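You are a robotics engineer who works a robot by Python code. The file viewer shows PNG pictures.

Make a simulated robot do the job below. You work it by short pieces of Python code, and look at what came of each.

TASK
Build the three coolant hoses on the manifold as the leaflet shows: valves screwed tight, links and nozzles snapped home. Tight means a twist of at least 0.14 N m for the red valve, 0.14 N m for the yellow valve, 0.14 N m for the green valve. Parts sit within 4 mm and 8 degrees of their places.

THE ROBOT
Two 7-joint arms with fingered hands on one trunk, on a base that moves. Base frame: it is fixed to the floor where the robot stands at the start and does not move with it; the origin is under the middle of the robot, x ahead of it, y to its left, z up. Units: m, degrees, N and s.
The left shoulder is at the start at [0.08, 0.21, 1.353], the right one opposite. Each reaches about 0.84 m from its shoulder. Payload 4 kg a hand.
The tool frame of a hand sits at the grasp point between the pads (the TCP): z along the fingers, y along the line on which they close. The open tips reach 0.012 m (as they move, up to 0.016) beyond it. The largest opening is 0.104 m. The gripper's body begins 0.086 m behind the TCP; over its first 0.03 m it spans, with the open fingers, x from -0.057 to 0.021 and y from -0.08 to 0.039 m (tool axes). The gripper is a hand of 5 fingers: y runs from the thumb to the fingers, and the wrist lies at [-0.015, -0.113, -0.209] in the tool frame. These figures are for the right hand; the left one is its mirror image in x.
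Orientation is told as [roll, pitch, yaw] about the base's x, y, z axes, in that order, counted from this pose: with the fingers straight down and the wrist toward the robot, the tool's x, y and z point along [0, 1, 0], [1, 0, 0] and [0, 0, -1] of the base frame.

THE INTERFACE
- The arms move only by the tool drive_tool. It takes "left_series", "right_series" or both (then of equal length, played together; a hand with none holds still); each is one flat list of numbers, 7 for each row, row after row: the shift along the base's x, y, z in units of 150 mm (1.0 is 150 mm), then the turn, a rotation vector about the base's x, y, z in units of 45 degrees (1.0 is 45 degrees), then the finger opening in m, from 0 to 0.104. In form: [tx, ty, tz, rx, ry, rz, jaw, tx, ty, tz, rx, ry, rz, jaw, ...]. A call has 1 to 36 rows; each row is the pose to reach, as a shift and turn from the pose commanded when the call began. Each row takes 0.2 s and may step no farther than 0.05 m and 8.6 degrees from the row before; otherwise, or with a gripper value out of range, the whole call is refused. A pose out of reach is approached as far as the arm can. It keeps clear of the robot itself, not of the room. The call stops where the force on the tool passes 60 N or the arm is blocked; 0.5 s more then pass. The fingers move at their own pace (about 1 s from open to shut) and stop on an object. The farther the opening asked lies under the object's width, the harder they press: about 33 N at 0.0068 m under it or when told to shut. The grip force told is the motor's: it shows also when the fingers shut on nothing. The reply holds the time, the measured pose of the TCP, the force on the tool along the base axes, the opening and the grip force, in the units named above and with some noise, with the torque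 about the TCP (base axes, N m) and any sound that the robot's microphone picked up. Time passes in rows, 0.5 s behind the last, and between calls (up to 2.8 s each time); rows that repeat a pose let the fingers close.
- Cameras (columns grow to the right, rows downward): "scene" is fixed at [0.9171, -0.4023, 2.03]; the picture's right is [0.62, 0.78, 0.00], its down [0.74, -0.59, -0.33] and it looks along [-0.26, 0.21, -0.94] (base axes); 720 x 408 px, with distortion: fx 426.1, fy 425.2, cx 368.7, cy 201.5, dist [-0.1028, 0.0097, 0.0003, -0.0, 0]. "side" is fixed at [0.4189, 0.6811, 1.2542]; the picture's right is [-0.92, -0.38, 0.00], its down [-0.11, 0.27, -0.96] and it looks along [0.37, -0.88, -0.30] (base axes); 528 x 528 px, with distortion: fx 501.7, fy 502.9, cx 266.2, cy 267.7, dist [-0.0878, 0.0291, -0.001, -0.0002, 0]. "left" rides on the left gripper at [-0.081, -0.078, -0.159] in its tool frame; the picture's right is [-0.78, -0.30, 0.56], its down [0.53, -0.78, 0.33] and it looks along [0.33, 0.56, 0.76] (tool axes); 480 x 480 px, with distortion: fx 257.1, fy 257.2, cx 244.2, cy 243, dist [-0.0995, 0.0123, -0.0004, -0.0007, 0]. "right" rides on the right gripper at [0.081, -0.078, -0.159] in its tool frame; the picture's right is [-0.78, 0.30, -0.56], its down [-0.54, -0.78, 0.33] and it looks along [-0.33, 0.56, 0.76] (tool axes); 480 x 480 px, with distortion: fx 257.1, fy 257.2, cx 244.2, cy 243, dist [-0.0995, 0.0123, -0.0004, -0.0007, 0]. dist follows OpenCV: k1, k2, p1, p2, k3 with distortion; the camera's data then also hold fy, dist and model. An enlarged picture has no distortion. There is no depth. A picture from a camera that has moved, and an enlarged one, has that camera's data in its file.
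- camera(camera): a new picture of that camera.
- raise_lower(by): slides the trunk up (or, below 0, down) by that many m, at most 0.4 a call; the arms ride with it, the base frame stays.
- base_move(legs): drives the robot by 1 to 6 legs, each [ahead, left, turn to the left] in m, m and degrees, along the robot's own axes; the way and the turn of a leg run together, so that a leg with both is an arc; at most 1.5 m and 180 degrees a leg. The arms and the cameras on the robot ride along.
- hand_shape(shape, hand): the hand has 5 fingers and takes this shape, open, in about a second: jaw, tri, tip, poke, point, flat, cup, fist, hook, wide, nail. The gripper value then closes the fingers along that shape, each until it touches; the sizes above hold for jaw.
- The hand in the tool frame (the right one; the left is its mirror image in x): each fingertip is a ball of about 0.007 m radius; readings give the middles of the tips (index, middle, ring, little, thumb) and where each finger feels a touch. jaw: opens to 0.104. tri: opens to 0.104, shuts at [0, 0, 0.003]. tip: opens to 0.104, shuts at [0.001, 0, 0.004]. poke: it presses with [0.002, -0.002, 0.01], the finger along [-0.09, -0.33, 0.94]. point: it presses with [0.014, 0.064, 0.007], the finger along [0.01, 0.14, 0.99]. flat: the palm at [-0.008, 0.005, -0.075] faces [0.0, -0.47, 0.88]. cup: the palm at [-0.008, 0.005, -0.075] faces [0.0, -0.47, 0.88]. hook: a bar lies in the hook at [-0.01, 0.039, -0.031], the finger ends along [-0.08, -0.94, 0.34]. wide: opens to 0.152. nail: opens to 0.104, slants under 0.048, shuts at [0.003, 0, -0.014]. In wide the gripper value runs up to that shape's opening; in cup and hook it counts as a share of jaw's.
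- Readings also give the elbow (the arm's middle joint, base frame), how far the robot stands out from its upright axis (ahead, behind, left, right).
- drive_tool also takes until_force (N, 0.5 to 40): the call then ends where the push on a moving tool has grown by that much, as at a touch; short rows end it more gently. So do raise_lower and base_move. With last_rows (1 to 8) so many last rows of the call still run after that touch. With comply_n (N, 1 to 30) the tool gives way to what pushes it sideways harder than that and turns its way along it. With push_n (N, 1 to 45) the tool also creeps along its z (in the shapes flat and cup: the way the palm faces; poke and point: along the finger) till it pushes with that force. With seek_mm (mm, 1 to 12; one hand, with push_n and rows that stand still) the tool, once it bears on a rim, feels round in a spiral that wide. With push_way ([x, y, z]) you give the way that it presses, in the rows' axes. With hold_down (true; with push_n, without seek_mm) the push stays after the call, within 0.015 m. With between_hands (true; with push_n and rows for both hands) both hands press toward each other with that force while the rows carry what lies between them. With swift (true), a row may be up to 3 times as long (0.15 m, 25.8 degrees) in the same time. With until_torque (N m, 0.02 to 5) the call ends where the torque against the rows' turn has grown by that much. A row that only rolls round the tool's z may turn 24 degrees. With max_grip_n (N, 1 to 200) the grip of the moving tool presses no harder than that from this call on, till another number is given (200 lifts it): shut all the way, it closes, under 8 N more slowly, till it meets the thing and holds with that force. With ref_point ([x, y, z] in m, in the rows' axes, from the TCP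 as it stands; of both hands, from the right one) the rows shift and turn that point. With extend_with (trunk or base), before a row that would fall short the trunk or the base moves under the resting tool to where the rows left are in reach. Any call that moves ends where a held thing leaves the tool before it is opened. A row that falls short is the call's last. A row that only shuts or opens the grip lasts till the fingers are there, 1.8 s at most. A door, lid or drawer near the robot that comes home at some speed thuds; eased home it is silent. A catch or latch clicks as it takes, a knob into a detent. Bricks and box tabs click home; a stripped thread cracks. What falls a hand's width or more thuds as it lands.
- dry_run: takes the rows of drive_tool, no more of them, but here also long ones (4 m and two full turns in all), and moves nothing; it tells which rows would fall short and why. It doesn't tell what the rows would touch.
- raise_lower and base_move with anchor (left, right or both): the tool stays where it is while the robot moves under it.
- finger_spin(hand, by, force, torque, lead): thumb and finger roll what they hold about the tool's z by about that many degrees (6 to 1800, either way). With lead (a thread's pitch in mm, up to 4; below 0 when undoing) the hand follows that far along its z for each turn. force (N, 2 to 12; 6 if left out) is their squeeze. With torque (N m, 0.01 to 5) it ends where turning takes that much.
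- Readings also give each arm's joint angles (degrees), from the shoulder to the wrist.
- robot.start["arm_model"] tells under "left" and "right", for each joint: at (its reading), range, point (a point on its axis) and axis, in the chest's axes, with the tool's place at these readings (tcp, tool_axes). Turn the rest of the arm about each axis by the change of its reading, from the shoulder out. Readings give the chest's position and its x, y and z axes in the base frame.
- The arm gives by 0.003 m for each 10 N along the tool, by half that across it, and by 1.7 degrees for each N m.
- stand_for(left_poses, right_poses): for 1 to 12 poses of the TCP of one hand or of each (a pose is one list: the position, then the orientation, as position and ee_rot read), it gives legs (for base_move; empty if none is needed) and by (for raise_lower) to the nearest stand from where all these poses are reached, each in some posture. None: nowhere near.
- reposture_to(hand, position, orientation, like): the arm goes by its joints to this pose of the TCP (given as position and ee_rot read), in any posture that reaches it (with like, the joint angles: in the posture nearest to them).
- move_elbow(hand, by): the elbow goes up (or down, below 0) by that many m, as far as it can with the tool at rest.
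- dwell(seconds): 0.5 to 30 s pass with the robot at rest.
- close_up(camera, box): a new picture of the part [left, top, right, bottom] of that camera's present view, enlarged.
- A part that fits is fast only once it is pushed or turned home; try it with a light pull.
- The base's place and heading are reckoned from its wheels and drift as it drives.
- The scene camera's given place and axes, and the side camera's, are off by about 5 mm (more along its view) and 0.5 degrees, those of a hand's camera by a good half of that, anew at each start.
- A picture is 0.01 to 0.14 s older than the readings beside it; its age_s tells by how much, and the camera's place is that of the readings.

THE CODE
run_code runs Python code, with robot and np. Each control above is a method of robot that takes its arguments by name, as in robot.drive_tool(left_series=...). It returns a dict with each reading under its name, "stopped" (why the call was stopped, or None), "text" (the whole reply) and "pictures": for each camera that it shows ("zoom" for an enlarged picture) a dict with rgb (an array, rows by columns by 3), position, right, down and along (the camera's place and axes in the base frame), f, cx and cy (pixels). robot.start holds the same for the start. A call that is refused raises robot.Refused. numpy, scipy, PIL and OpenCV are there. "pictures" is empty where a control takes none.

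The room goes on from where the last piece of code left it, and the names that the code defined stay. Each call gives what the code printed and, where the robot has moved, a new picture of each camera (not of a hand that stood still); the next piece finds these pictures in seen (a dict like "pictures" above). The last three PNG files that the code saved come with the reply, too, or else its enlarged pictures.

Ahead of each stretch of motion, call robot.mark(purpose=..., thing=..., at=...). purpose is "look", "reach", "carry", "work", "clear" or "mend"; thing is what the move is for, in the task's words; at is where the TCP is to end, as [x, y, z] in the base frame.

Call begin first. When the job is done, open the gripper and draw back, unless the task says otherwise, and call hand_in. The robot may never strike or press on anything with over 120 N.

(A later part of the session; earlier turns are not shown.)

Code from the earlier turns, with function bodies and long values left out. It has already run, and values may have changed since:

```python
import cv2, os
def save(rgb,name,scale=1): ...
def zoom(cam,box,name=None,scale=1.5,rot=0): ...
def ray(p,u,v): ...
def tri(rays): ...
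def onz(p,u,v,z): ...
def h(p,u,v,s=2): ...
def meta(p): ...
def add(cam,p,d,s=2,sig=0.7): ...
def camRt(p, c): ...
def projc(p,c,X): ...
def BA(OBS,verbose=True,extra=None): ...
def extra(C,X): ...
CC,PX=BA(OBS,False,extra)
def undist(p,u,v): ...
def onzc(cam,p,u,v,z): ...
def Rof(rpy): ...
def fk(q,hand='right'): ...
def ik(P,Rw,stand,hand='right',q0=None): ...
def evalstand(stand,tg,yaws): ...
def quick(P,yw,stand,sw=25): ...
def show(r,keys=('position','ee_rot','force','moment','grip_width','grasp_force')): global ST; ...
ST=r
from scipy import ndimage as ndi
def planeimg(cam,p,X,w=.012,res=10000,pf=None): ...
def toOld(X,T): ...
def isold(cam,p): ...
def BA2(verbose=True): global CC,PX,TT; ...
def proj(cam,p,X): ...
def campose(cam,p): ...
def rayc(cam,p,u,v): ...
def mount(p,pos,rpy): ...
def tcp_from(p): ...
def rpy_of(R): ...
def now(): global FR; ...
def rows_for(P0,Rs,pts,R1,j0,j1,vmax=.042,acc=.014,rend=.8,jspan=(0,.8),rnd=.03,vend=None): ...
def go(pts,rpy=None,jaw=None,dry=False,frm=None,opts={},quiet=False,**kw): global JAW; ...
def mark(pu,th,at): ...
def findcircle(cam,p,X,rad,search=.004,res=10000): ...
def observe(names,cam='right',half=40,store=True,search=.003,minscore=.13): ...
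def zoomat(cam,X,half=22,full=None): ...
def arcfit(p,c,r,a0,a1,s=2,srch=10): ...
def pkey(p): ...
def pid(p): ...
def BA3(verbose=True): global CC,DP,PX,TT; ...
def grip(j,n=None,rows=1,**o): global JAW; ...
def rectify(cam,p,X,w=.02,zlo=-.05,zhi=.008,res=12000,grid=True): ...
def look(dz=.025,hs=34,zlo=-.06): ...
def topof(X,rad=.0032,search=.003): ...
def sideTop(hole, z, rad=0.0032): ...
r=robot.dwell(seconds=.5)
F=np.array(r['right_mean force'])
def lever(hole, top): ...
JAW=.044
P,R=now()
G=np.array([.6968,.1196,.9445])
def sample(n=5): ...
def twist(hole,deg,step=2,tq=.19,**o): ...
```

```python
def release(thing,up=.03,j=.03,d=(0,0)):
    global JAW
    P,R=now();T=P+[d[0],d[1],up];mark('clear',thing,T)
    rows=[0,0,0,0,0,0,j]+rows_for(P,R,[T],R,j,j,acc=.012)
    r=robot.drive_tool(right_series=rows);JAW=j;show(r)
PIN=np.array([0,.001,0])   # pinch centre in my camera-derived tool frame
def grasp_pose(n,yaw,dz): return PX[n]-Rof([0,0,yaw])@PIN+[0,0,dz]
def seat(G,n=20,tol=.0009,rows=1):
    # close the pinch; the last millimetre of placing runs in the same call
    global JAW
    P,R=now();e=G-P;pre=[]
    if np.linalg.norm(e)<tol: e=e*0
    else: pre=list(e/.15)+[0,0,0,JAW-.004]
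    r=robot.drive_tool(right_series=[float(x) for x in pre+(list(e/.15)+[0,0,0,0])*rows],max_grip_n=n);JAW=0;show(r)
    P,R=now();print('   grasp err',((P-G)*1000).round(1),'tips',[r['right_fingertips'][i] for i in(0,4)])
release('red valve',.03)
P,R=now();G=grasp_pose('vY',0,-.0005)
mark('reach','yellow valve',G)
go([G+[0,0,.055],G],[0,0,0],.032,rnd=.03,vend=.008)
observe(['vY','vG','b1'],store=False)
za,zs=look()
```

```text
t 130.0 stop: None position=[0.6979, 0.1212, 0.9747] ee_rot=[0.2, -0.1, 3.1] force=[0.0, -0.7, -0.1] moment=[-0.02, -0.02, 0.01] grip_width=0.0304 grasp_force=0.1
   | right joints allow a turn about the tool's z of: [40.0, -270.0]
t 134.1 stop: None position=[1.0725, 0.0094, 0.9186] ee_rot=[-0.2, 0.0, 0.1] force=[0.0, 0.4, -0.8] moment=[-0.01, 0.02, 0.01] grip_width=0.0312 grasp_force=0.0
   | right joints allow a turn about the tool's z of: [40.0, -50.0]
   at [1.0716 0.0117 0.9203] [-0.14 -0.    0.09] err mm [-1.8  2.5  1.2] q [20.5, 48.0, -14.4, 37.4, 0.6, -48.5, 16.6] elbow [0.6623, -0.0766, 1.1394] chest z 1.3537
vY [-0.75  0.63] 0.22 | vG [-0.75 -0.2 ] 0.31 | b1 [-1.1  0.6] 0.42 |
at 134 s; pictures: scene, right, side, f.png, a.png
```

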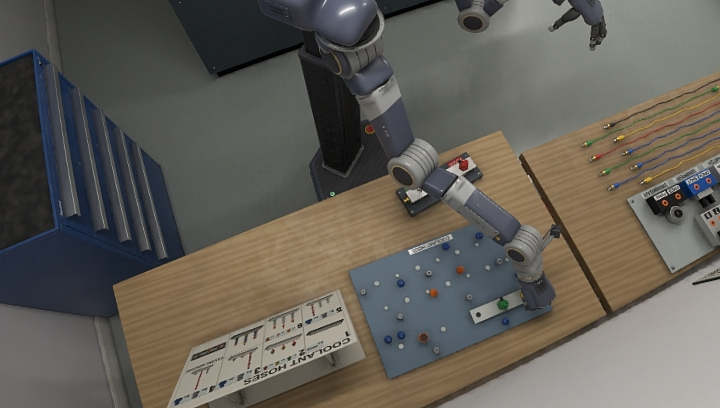

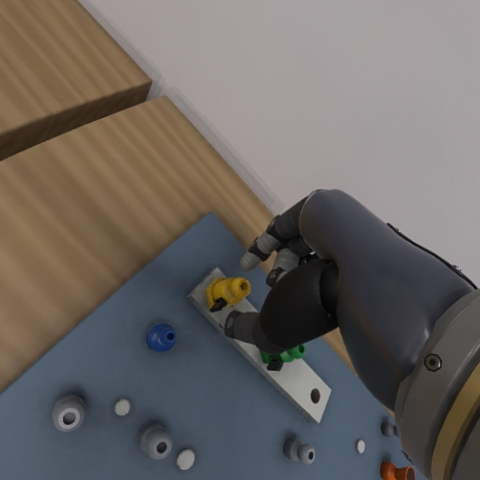

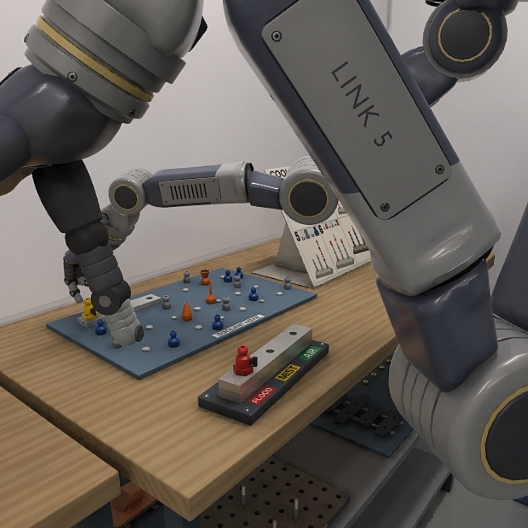

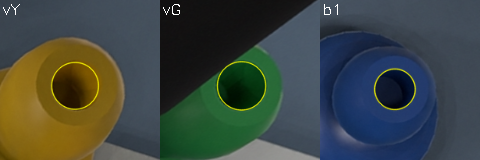

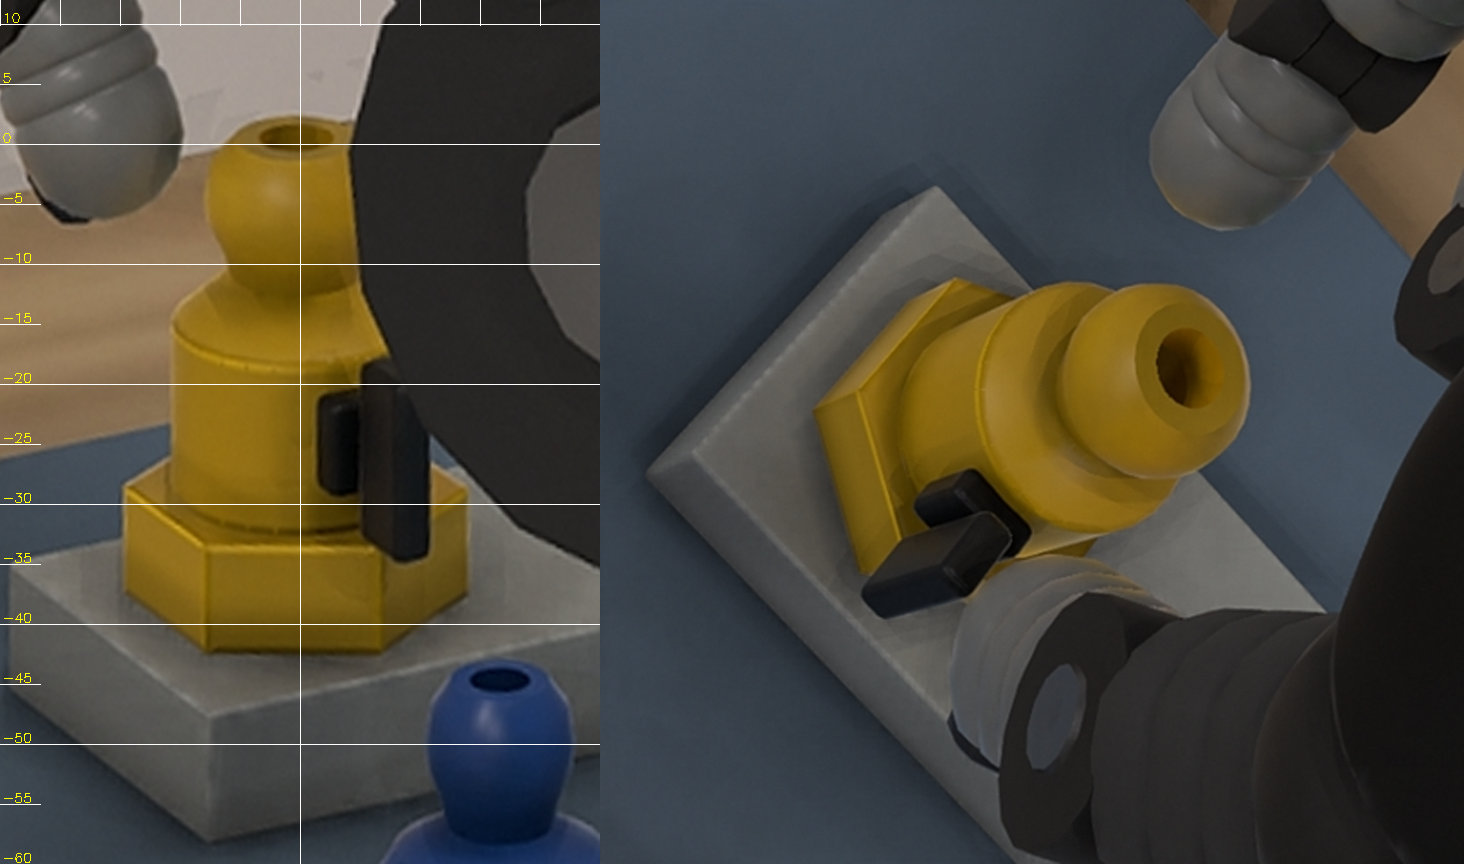

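```python
for i in range(3): print(now()[0].round(4))
o=observe(['vY'],store=False)
G=o['vY']-Rof([0,0,0])@PIN+[0,0,-.0005]
seat(G,20)
def heldtop(zt=0.,rad=.0032):
    # top hole of the held part in the tool frame, from the hand camera at a known height
    P,R=now();X=P+R@np.array([0,.001,zt]);z=zoomat('right',X,40);Xn,s,vis=findcircle('right',z,X,rad);return R.T@(Xn-P),s
P,R=now();off,s=heldtop(P[2]-PX['vY'][2]);print(off*1000,s)
R1=Rof([0,0,25]);H=PX['hY']-R1@off+[0,0,.046+.007]
mark('carry','yellow valve',H-[0,0,.011])
go([P+[0,0,.085],H+[0,0,.045],H],[0,0,25],rnd=[.04,.03],acc=.011,vend=.008)
P,R=now();print(P.round(4));Y=topof(P+R@off);print(Y[:4],((Y[0]-PX['hY'])*1000).round(1),'in tool',(R.T@(Y[0]-P)*1000).round(1))
za,zs=look()
```

```text
[1.0716 0.0117 0.9203]
[1.0716 0.0117 0.9203]
[1.0716 0.0117 0.9203]
vY [-0.73  0.63] 0.23 | 
t 135.6 stop: None position=[1.0742, 0.0076, 0.9179] ee_rot=[-0.2, 0.0, 0.1] force=[0.3, 0.0, -0.1] moment=[-0.02, -0.02, -0.02] grip_width=0.012 grasp_force=20.1
   | right_touch: [[0.0007, 0.0064, 0.0046], -, -, -, [0.0004, -0.0086, 0.0016]]
   | right joints allow a turn about the tool's z of: [40.0, -40.0]
   grasp err [ 0.7 -1.7 -0.4] tips [[0.0004, 0.0096, 0.0038], [0.0001, -0.0136, 0.0017]]
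[ 1.12878267 -1.19806102 -0.92071901] 0.22343203637457495
t 139.9 stop: None position=[0.6881, 0.0447, 0.9562] ee_rot=[-0.1, -0.1, 25.1] force=[0.2, -0.5, -0.8] moment=[0.0, 0.02, -0.01] grip_width=0.0099 grasp_force=20.1
   | right_touch: [[0.0009, 0.0056, 0.0039], -, -, -, [0.0007, -0.0088, 0.0021]]
   | right joints allow a turn about the tool's z of: [130.0, -90.0]
   at [0.6886 0.0443 0.9578] [-0.06 -0.11 25.07] err mm [ 0.2 -1.  -0.5] q [27.2, -25.7, -19.8, 124.9, -0.9, -63.9, -12.8] elbow [0.3051, -0.0818, 1.0937] chest z 1.3538
[0.6886 0.0443 0.9578]
(array([0.68884032, 0.04505426, 0.9574475 ]), np.float64(0.21), np.float64(0.31), np.float64(0.27)) [ 2.  -0.8 51.2] in tool [0.6 0.5 0.4]
at 140 s; pictures: scene, right, side, f.png, a.png
```

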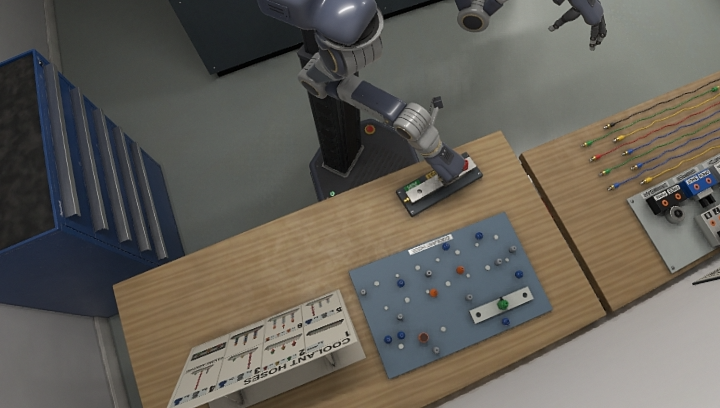

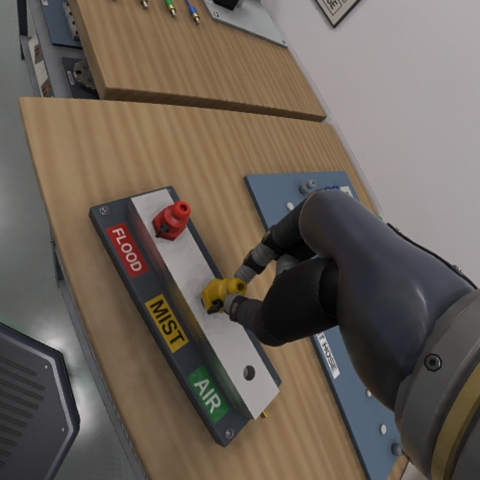

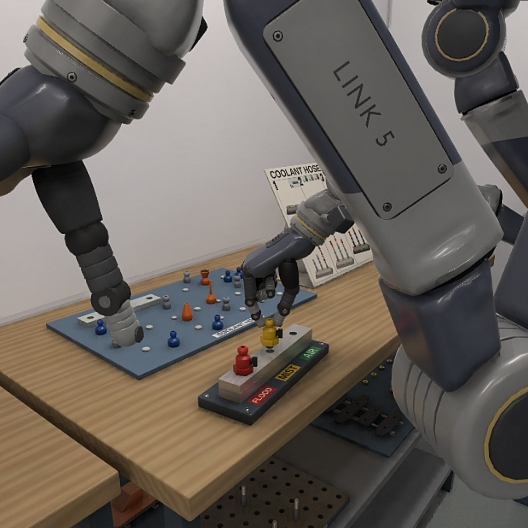

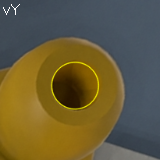

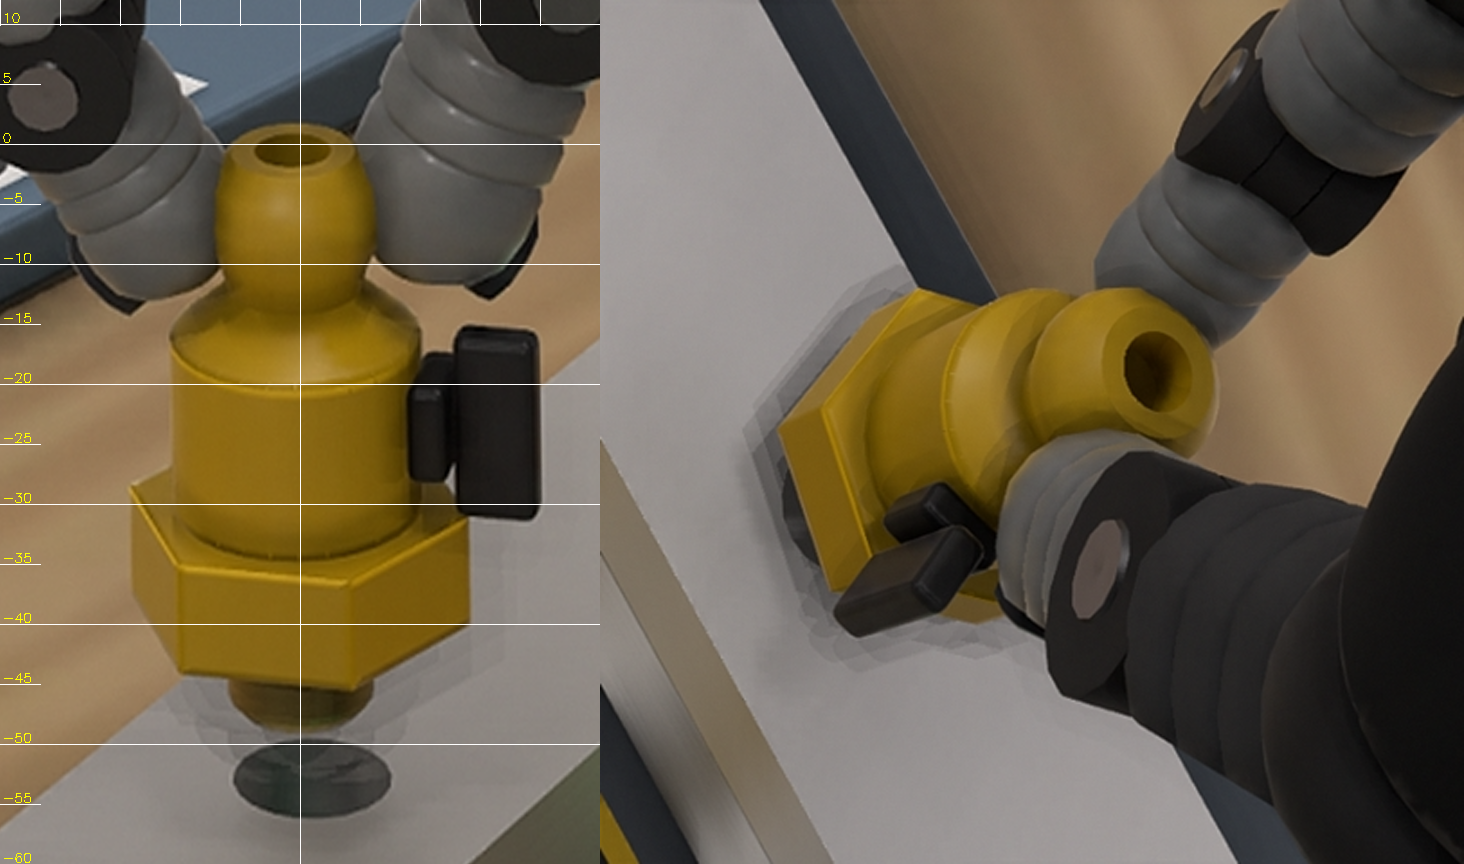

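```python
P,R=now();A=P+[-.0013,.0012,-.003]
mark('carry','yellow valve',A-[0,0,.006])
go([A,A-[0,0,.011]],rnd=.002,vmax=.004,acc=.004,opts=dict(until_force=3))
t=sideTop('hY',.9485);print(t)
P,R=now()
if t[0]<43.5:
    mark('work','yellow valve',P-[0,0,.004])
    r=robot.finger_spin(hand='right',by=1000,lead=1.7,torque=.05,force=8);show(r);JAW=r['right_grip_width']
    P,R=now();print(P.round(4),rpy_of(R).round(1));print(sideTop('hY',.945))
look()
```

```text
t 141.6 stop: stopped in row 5 (right hand): the force on the tool changed by as much as was asked; the commanded pose now lies on the row's line, as far along as the tool got position=[0.6874, 0.0441, 0.9464] ee_rot=[-0.1, -0.2, 25.1] force=[-1.8, -1.2, -0.3] moment=[0.01, -0.02, 0.01] grip_width=0.0099 grasp_force=19.6
   | right_touch: [[0.0005, 0.0063, 0.0035], -, -, -, [0.0001, -0.0096, 0.0017]]
   | right joints allow a turn about the tool's z of: [20.0, -90.0]
   | stopped in row 5 (right hand): the force on the tool changed by as much as was asked; the commanded pose now lies on the row's line, as far along as the tool got
   at [0.6861 0.0435 0.9476] [-0.06 -0.05 25.16] err mm [-1.2 -2.   3.7] q [27.0, -26.5, -19.1, 123.4, -0.6, -61.6, -13.2] elbow [0.3033, -0.0808, 1.0928] chest z 1.3538
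(np.float64(42.44), 0.11, np.float64(0.26))
t 206.0 stop: the twist at the wrist rose to the torque asked for position=[0.6876, 0.0443, 0.9394] ee_rot=[0.4, 0.1, 44.8] force=[0.3, -0.1, 0.5] moment=[-0.04, 0.02, -0.03] grip_width=0.0208 grasp_force=0.1
   | right_mean force: [0.19, -0.05, 0.36]
   | fingers rolled: 936.0
   | strokes: 23
   | stopped: the twist at the wrist rose to the torque asked for
[0.6879 0.0443 0.9414] [ 0.5  0.  44.8]
(np.float64(38.31), 0.06, np.float64(0.26))
at 206 s; pictures: scene, right, side, a.png
```

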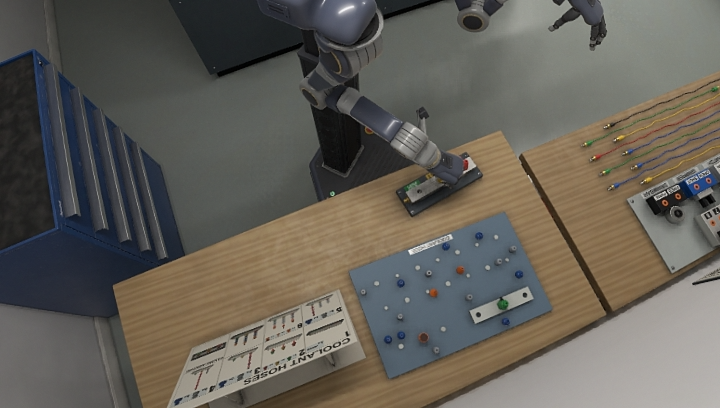

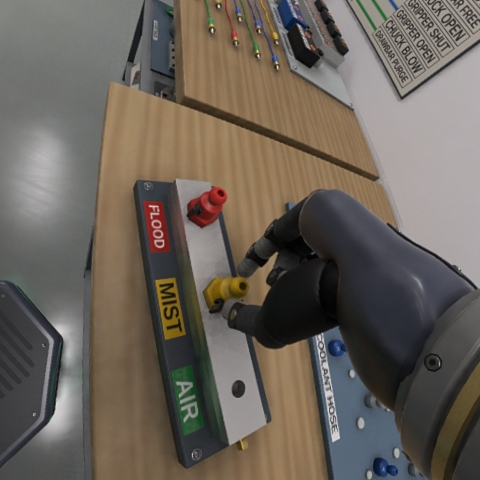

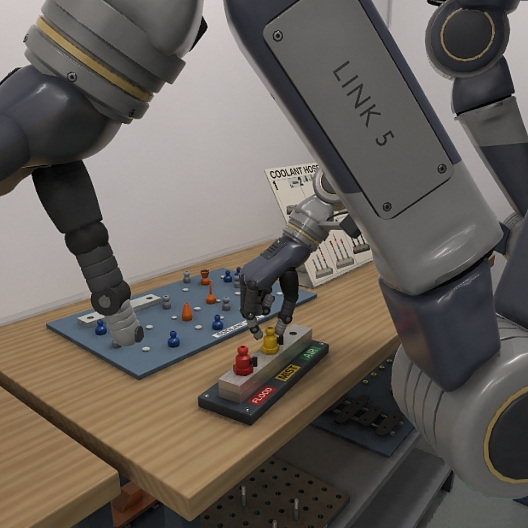

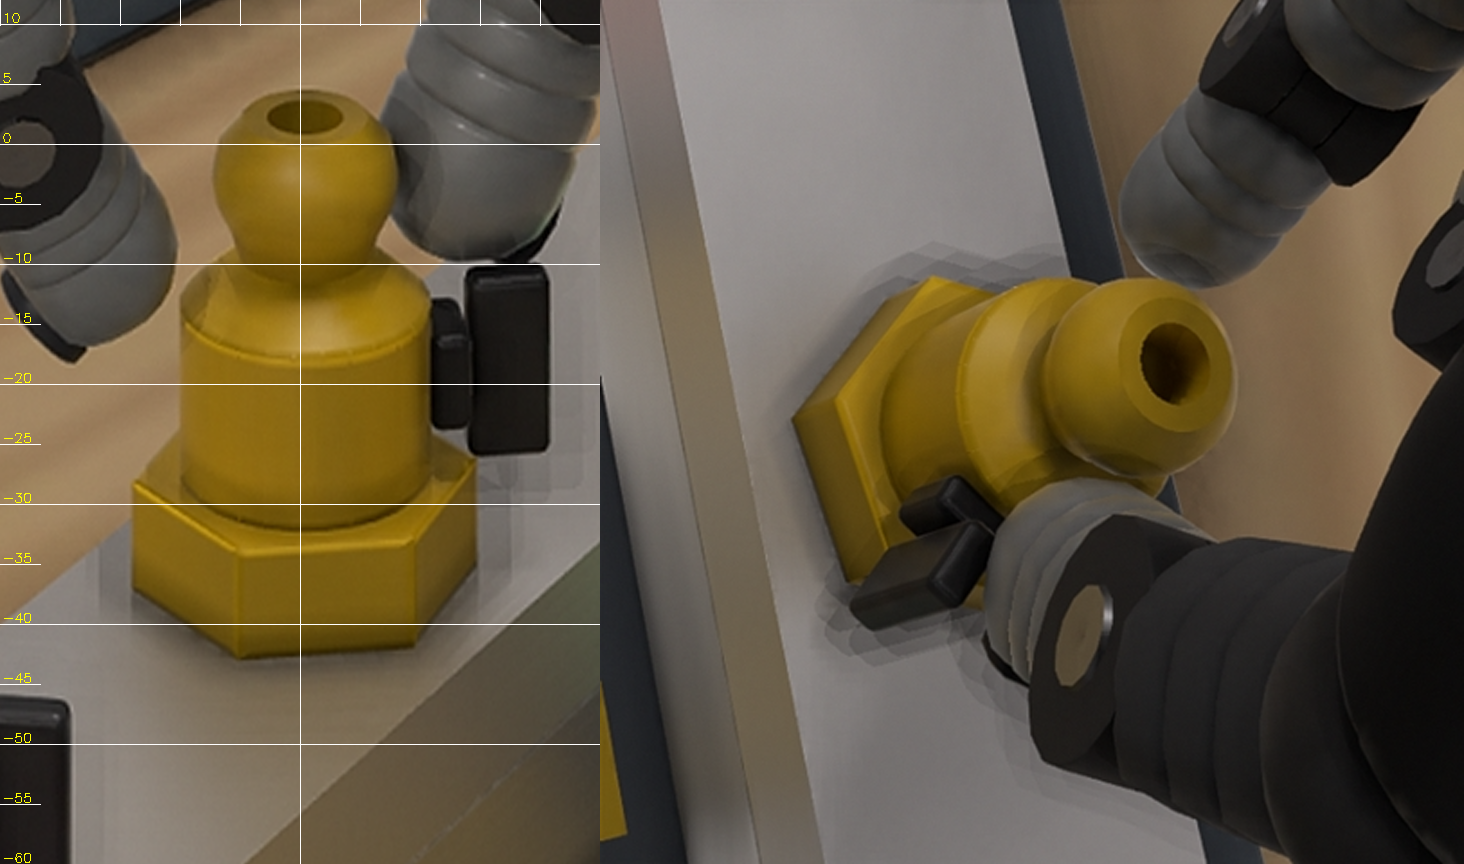

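```python
def hexaz(hole):
    # azimuth of the hex corners (mod 60) from the side camera's view of the vertical edges
    X=PX[hole]+[0,0,.0045];z=zoomat('side',X+[0,0,.01],26);g=ndi.gaussian_filter(np.asarray(z['rgb']).astype(float),(1,1,0))
    R,t=campose('side',z);az0=np.degrees(np.arctan2(t[1]-X[1],t[0]-X[0]));best=[]
    for a in np.arange(-60,0,.5):
        s=0
        for b in(a,a+60):
            c=X+.0148*np.array([np.cos(np.radians(az0+b)),np.sin(np.radians(az0+b)),0]);e=np.array([-np.sin(np.radians(az0)),np.cos(np.radians(az0)),0])
            pts=c+np.linspace(-.003,.003,15)[:,None]*[0,0,1.]
            v=[np.stack([ndi.map_coordinates(g[...,k],proj('side',z,pts+e*d).T[::-1],order=1) for k in range(3)],-1).mean(0) for d in(-.0005,0,.0005)]
            s+=np.linalg.norm(v[0]-v[2])+np.linalg.norm(v[0]+v[2]-2*v[1])*.5
        best.append((s,a))
    return round((az0+max(best)[1])%60+180,1)
print('lever az red',hexaz('hR'),'yellow',hexaz('hY'))
P,R=now();G=PX['hY']-R@PIN+[0,0,.0383]
mark('work','yellow valve',G)
seat(G,33,rows=5)
if ST['right_grasp_force']>25:
    twist('hY',40)
    print('lever az',hexaz('hY'),sideTop('hY',.9445))
look()
```

```text
lever az red 192.2 yellow 209.2
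t 208.1 stop: None position=[0.6872, 0.045, 0.9416] ee_rot=[0.4, 0.1, 44.8] force=[0.4, -2.9, 0.5] moment=[-0.05, 0.0, -0.03] grip_width=0.0128 grasp_force=16.4
   | right_mean force: [0.02, -1.67, -0.14]
   | right_touch: [[0.0016, 0.0073, 0.0032], -, -, -, [0.0002, -0.0084, 0.0021]]
   | right joints allow a turn about the tool's z of: [150.0, -70.0]
   grasp err [ 0.   0.4 -1.7] tips [[0.0011, 0.0115, 0.0026], [0.0005, -0.0131, 0.0022]]
at 208 s; pictures: scene, right, side, a.png
```

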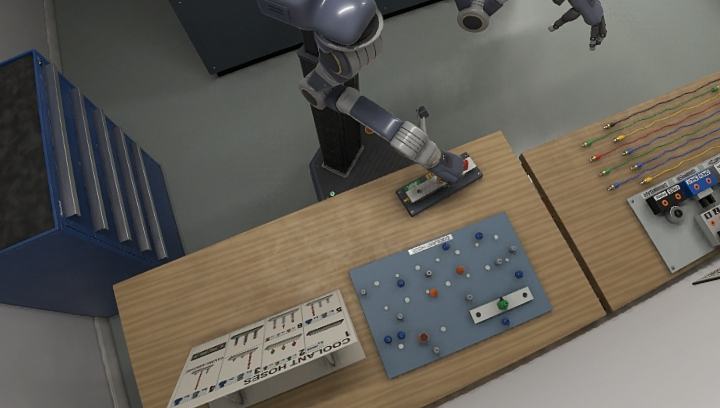

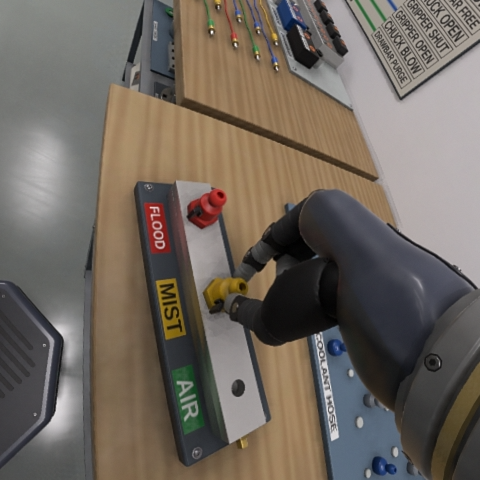

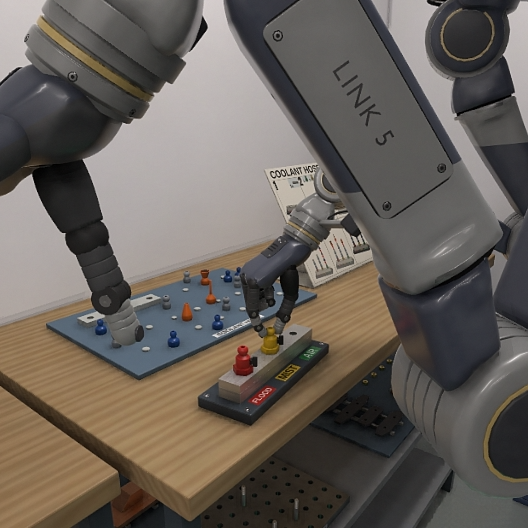

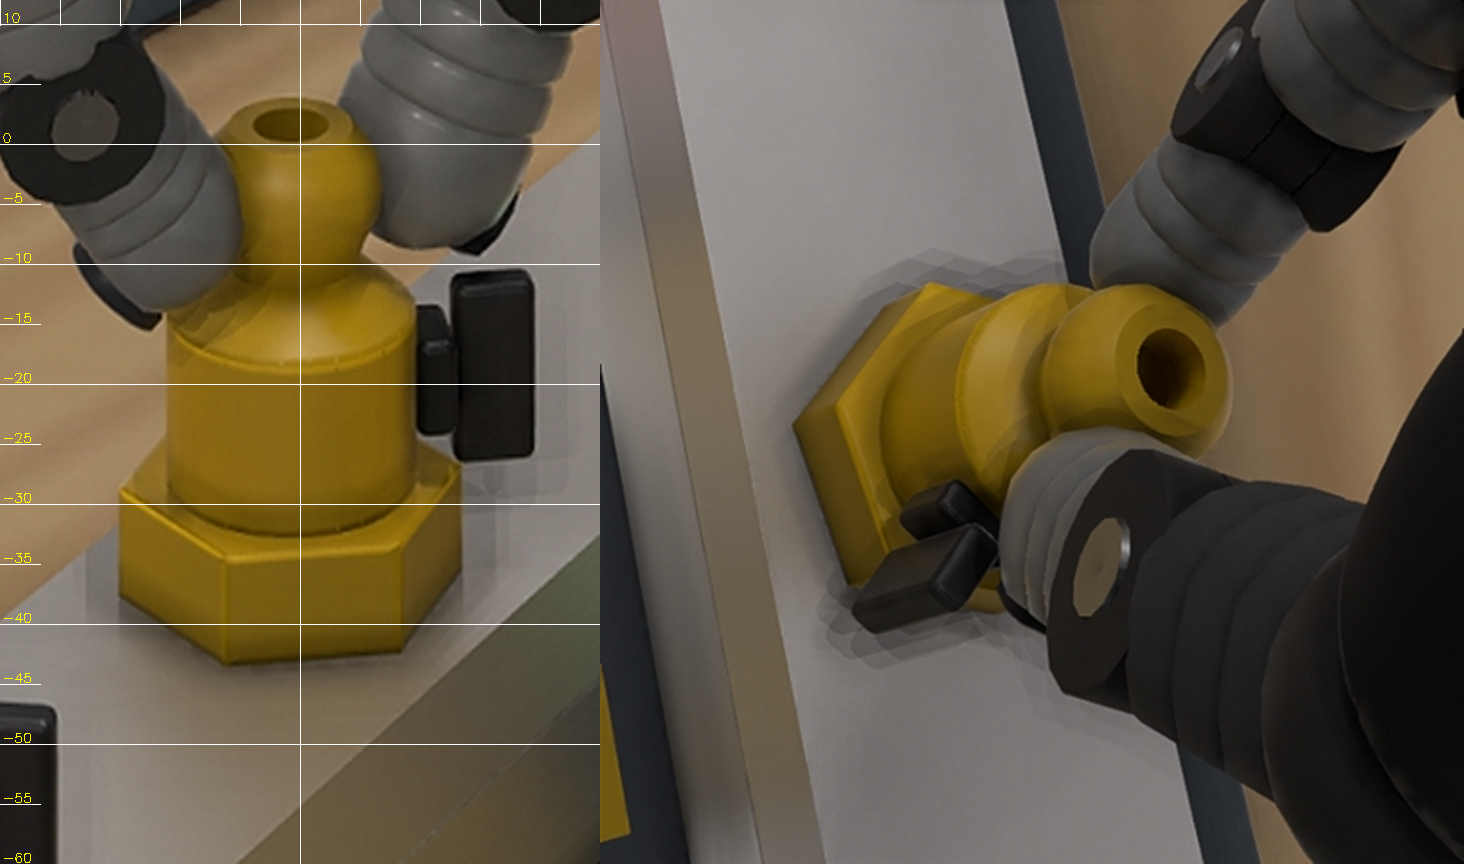

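```python
twist('hY',44)
print('lever az',hexaz('hY'),sideTop('hY',.9445))
look()
```

```text
t 213.4 stop: stopped in row 13 (right hand): the torque grew by the amount asked; the commanded pose is now the measured one position=[0.6857, 0.0445, 0.9423] ee_rot=[0.4, -0.2, 20.9] force=[-1.4, -1.6, 0.4] moment=[0.04, 0.02, 0.21] grip_width=0.0103 grasp_force=33.4
   | right_touch: [[-0.0001, 0.007, 0.0031], -, -, -, [0.0, -0.0074, 0.0015]]
   | right joints allow a turn about the tool's z of: [30.0, -100.0]
   | stopped in row 13 (right hand): the torque grew by the amount asked; the commanded pose is now the measured one
   turned -23.848397015674244 moved [0.4 0.4 0.4] [0.001, 0.0113, 0.0023] [-0.0011, -0.0122, 0.0021]
lever az 198.2 (np.float64(38.27), 0.08, np.float64(0.26))
at 213 s; pictures: scene, right, side, a.png
```

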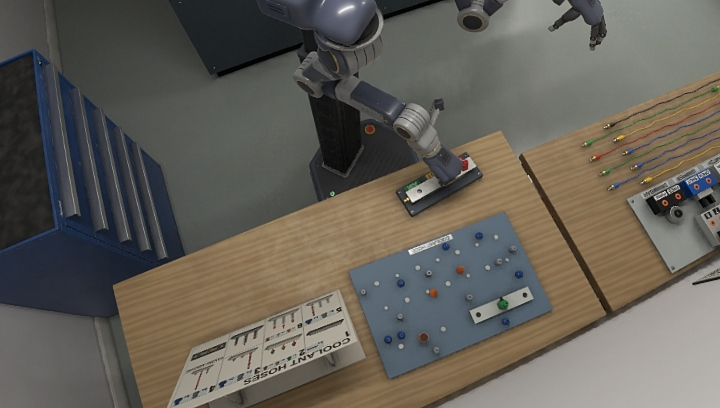

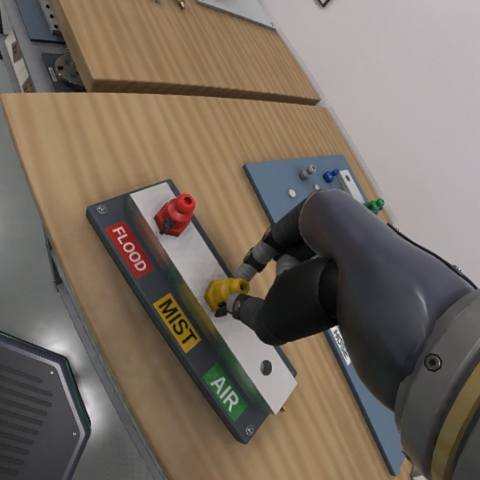

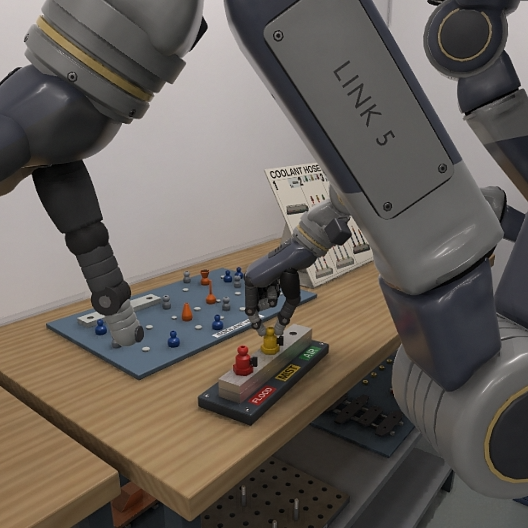

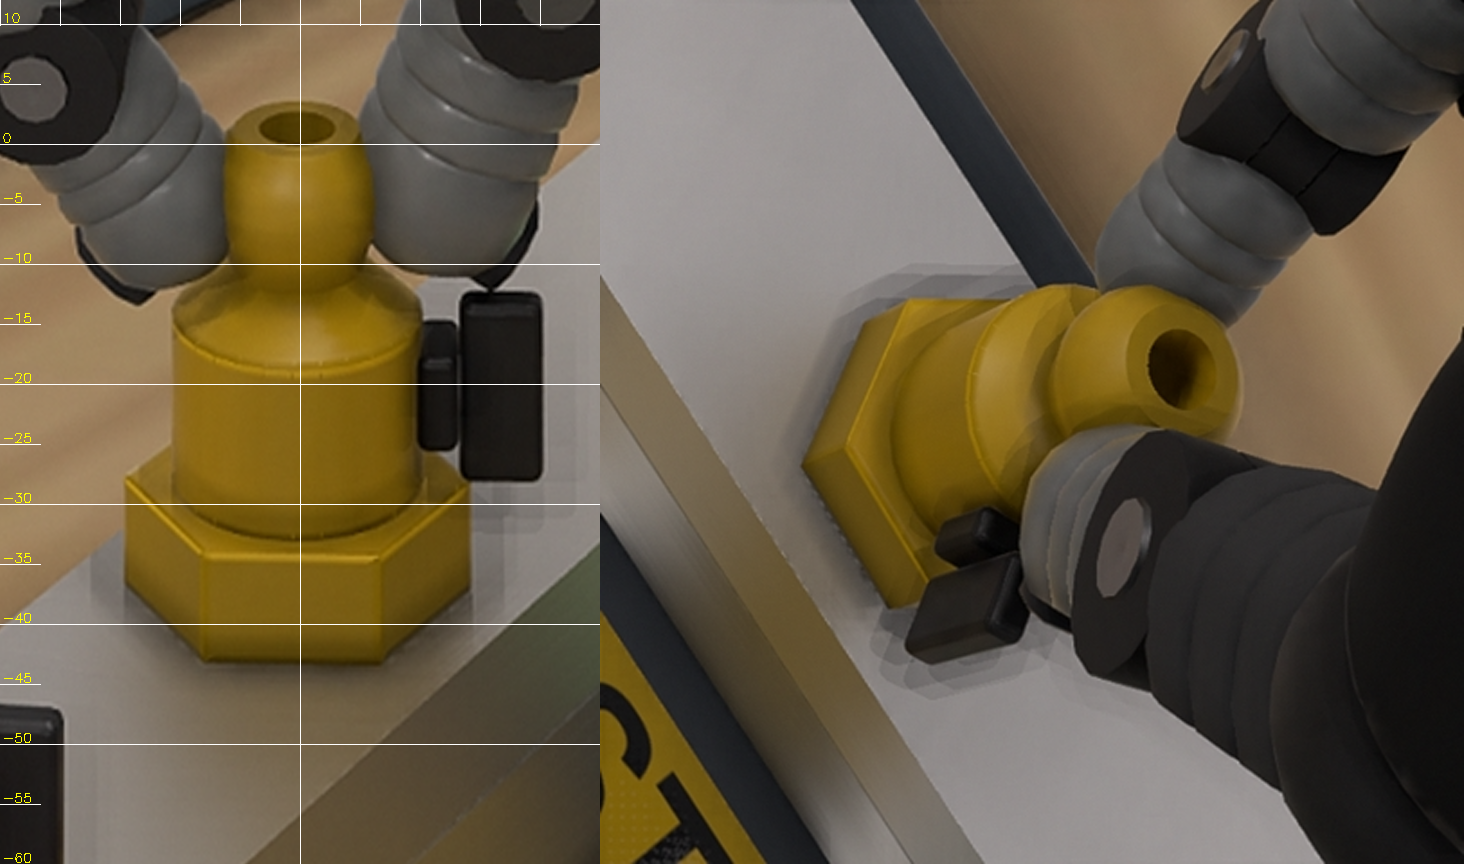

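```python
release('yellow valve',.03)
P,R=now();G=grasp_pose('vG',22,-.0005)+[-.0005,0,0]
mark('reach','green valve',G)
go([G+[0,0,.055],G],[0,0,22],.032,rnd=.03,vend=.008)
o=observe(['vG'],store=False)
G=o['vG']-Rof([0,0,22])@PIN+[0,0,-.0005]
P,R=now();print('err',(P-G)*1000)
seat(P+(G-P)*.6,20)
P,R=now();off,s=heldtop(P[2]-PX['vG'][2]);print(off*1000,s)
R1=Rof([0,0,20]);H=PX['hG']-R1@np.array([0,.0008,0])+[0,0,.046+.007]
mark('carry','green valve',H-[0,0,.011])
go([P+[0,0,.085],H+[0,0,.045],H],[0,0,20],rnd=[.04,.03],acc=.011,vend=.008)
P,R=now();print(P.round(4));Y=topof(P+R@off);print(Y[:4],((Y[0]-PX['hG'])*1000).round(1),'in tool',(R.T@(Y[0]-P)*1000).round(1))
za,zs=look()
```

```text
t 215.4 stop: None position=[0.685, 0.0449, 0.9721] ee_rot=[0.5, -0.2, 20.5] force=[-0.3, -0.9, 0.6] moment=[0.02, -0.02, -0.03] grip_width=0.0316 grasp_force=0.0
   | right joints allow a turn about the tool's z of: [70.0, -90.0]
t 219.3 stop: None position=[1.0506, -0.0594, 0.9198] ee_rot=[-0.1, 0.0, 21.8] force=[0.2, -0.8, 0.4] moment=[0.02, 0.0, -0.01] grip_width=0.0332 grasp_force=0.0
   | right joints allow a turn about the tool's z of: [90.0, -30.0]
   at [ 1.0512 -0.0597  0.92  ] [-0.03 -0.11 21.87] err mm [-0.6 -1.8  0.9] q [30.7, 44.3, -6.6, 42.8, 22.2, -53.5, -30.0] elbow [0.6453, -0.1104, 1.1248] chest z 1.3546
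vG [-0.4  -1.02] 0.29 | 
err [-0.72322563 -0.74515324  0.92267628]
t 220.8 stop: None position=[1.0508, -0.0593, 0.9199] ee_rot=[-0.1, 0.0, 21.8] force=[0.7, 0.0, 0.1] moment=[0.01, 0.01, -0.01] grip_width=0.0136 grasp_force=20.0
   | right_mean force: [0.07, 0.08, 0.03]
   | right_touch: [[-0.0005, 0.0085, 0.0034], -, -, -, [0.002, -0.0057, 0.0016]]
   | right joints allow a turn about the tool's z of: [90.0, -30.0]
   grasp err [-0.2 -0.4  0.5] tips [[-0.0009, 0.0129, 0.0027], [0.0004, -0.0108, 0.0025]]
[0.08205226 2.13749195 0.41196879] 0.28984415605897257
t 225.6 stop: None position=[0.6739, -0.0255, 0.9586] ee_rot=[-0.1, 0.0, 20.1] force=[0.7, -0.1, 0.2] moment=[0.02, 0.03, 0.03] grip_width=0.0126 grasp_force=19.9
   | right_touch: [[0.0, 0.0103, 0.0032], -, -, -, [0.0008, -0.0064, 0.0031]]
   | right joints allow a turn about the tool's z of: [0.0, -70.0]
   at [ 0.6734 -0.0257  0.9595] [ 1.000e-02 -5.000e-02  1.992e+01] err mm [-1.9  2.8  0.1] q [26.0, -32.3, -2.2, 129.5, 12.2, -62.3, -22.5] elbow [0.2744, -0.0795, 1.1104] chest z 1.3531
[ 0.6734 -0.0257  0.9595]
(array([ 0.67712927, -0.02498916,  0.95800729]), np.float64(0.68), np.float64(0.35), np.float64(0.33)) [ 1.1  3.3 51.7] in tool [-0.6  3.7  1.5]
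at 226 s; pictures: scene, right, side, f.png, a.png
```

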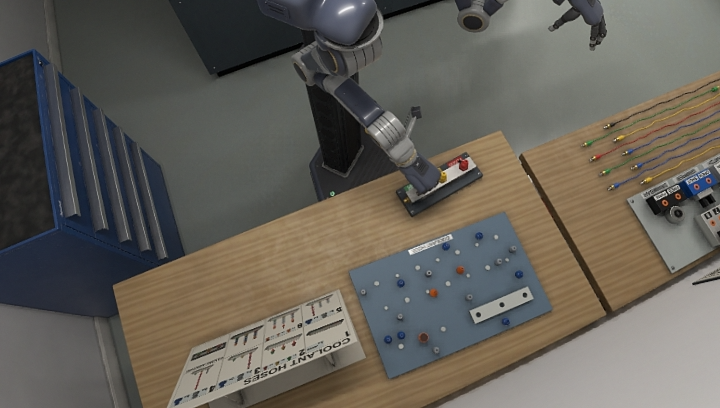

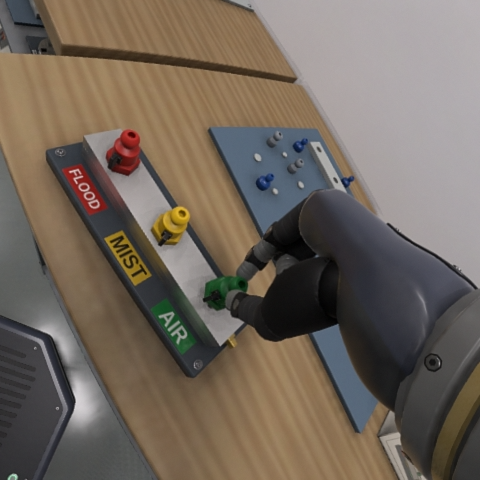

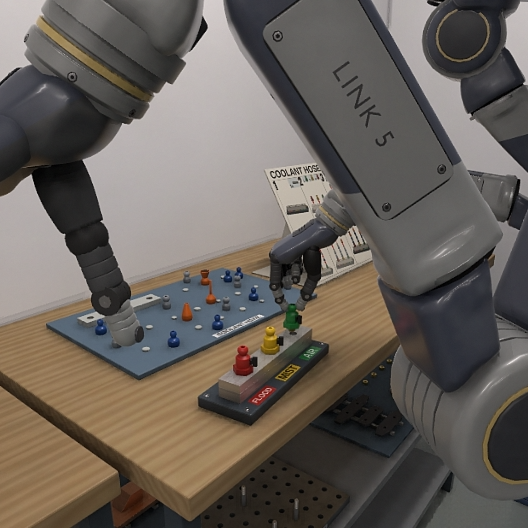

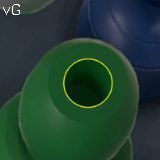

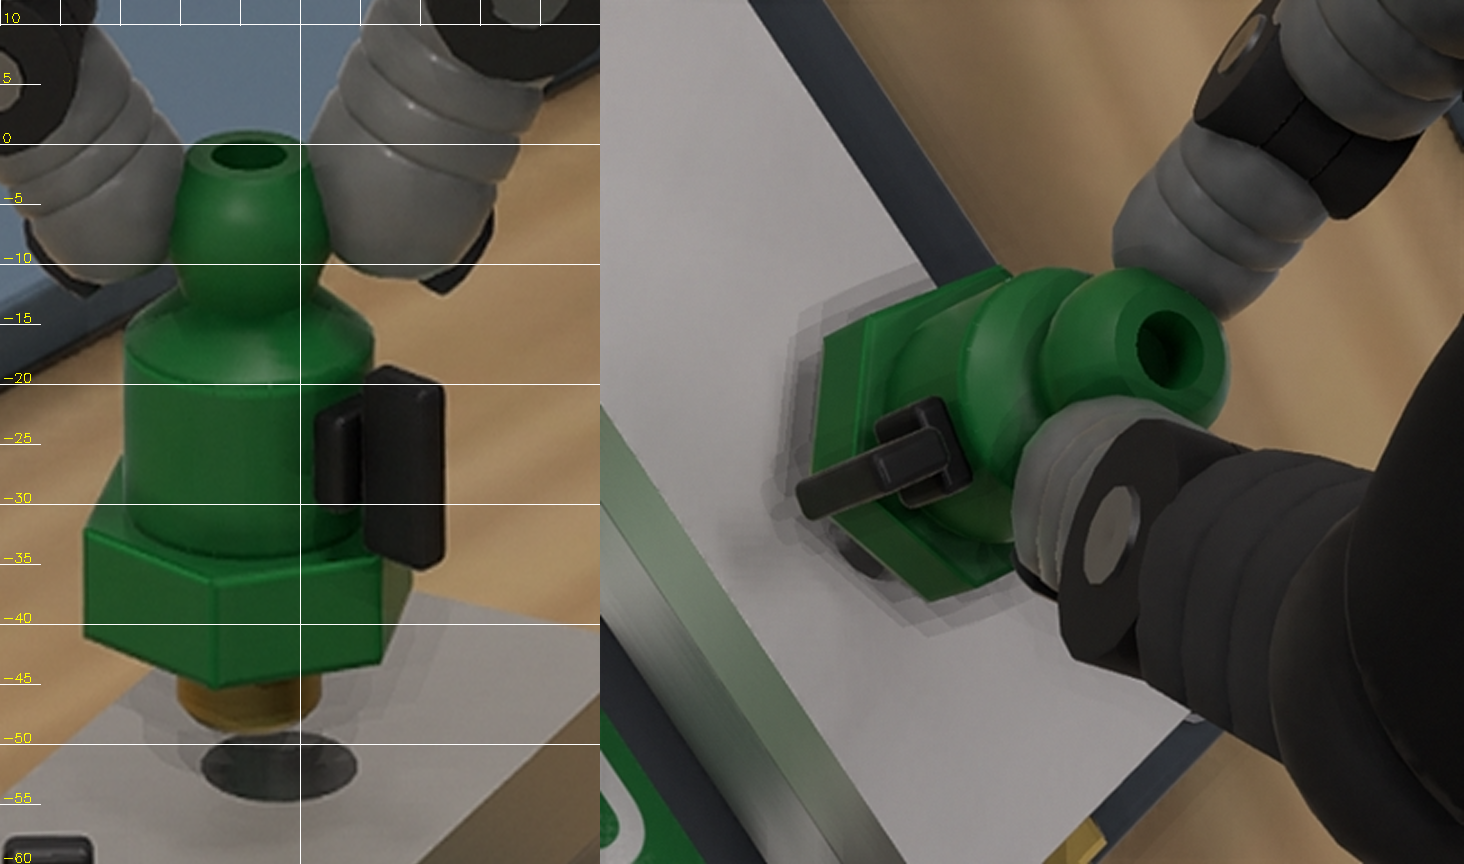

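```python
PX['vr']=PX['hR']+[0,0,.0382];PX['vy']=PX['hY']+[0,0,.0383]
o=observe(['vr','vy'],store=False)
print(sideTop('hR',.944),sideTop('hY',.944))
print(now()[0]);Y=topof(P+R@off);print(Y[:4],((Y[0]-PX['hG'])*1000).round(1))
print(robot.dry_run(right_series=[0,0,-.08,0,0,0,0, 0,0,-.08,0,0,-.3,0, 0,0,-.08,0,0,-.6,0])['text'])
print(robot.dry_run(right_series=[0,0,-.08,0,0,0,0, 0,0,-.08,0,0,.3,0, 0,0,-.08,0,0,.6,0])['text'])
zc=zoom('scene',[230,0,530,230],'b.png',1.5)
```

```text
vr [-1.23 -1.02] 0.36 | vy [-1.5 -1. ] 0.34 | 
(np.float64(38.2), 0.11, np.float64(0.38)) (np.float64(38.27), 0.06, np.float64(0.37))
[ 0.6734432  -0.02572795  0.95945582]
(array([ 0.67712927, -0.02498916,  0.95800729]), np.float64(0.68), np.float64(0.35), np.float64(0.33)) [ 1.1  3.3 51.7]
every row is in reach
right fingertips at the last pose, as now bent (base frame): [[0.688, -0.028, 0.943], [0.672, -0.035, 1.004], [0.667, -0.051, 1.012], [0.666, -0.063, 1.017], [0.665, -0.026, 0.944]]
every row is in reach
right fingertips at the last pose, as now bent (base frame): [[0.683, -0.017, 0.943], [0.679, -0.034, 1.004], [0.69, -0.048, 1.012], [0.699, -0.056, 1.017], [0.668, -0.034, 0.944]]
at 226 s; pictures: scene, side, f.png, b.png
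```

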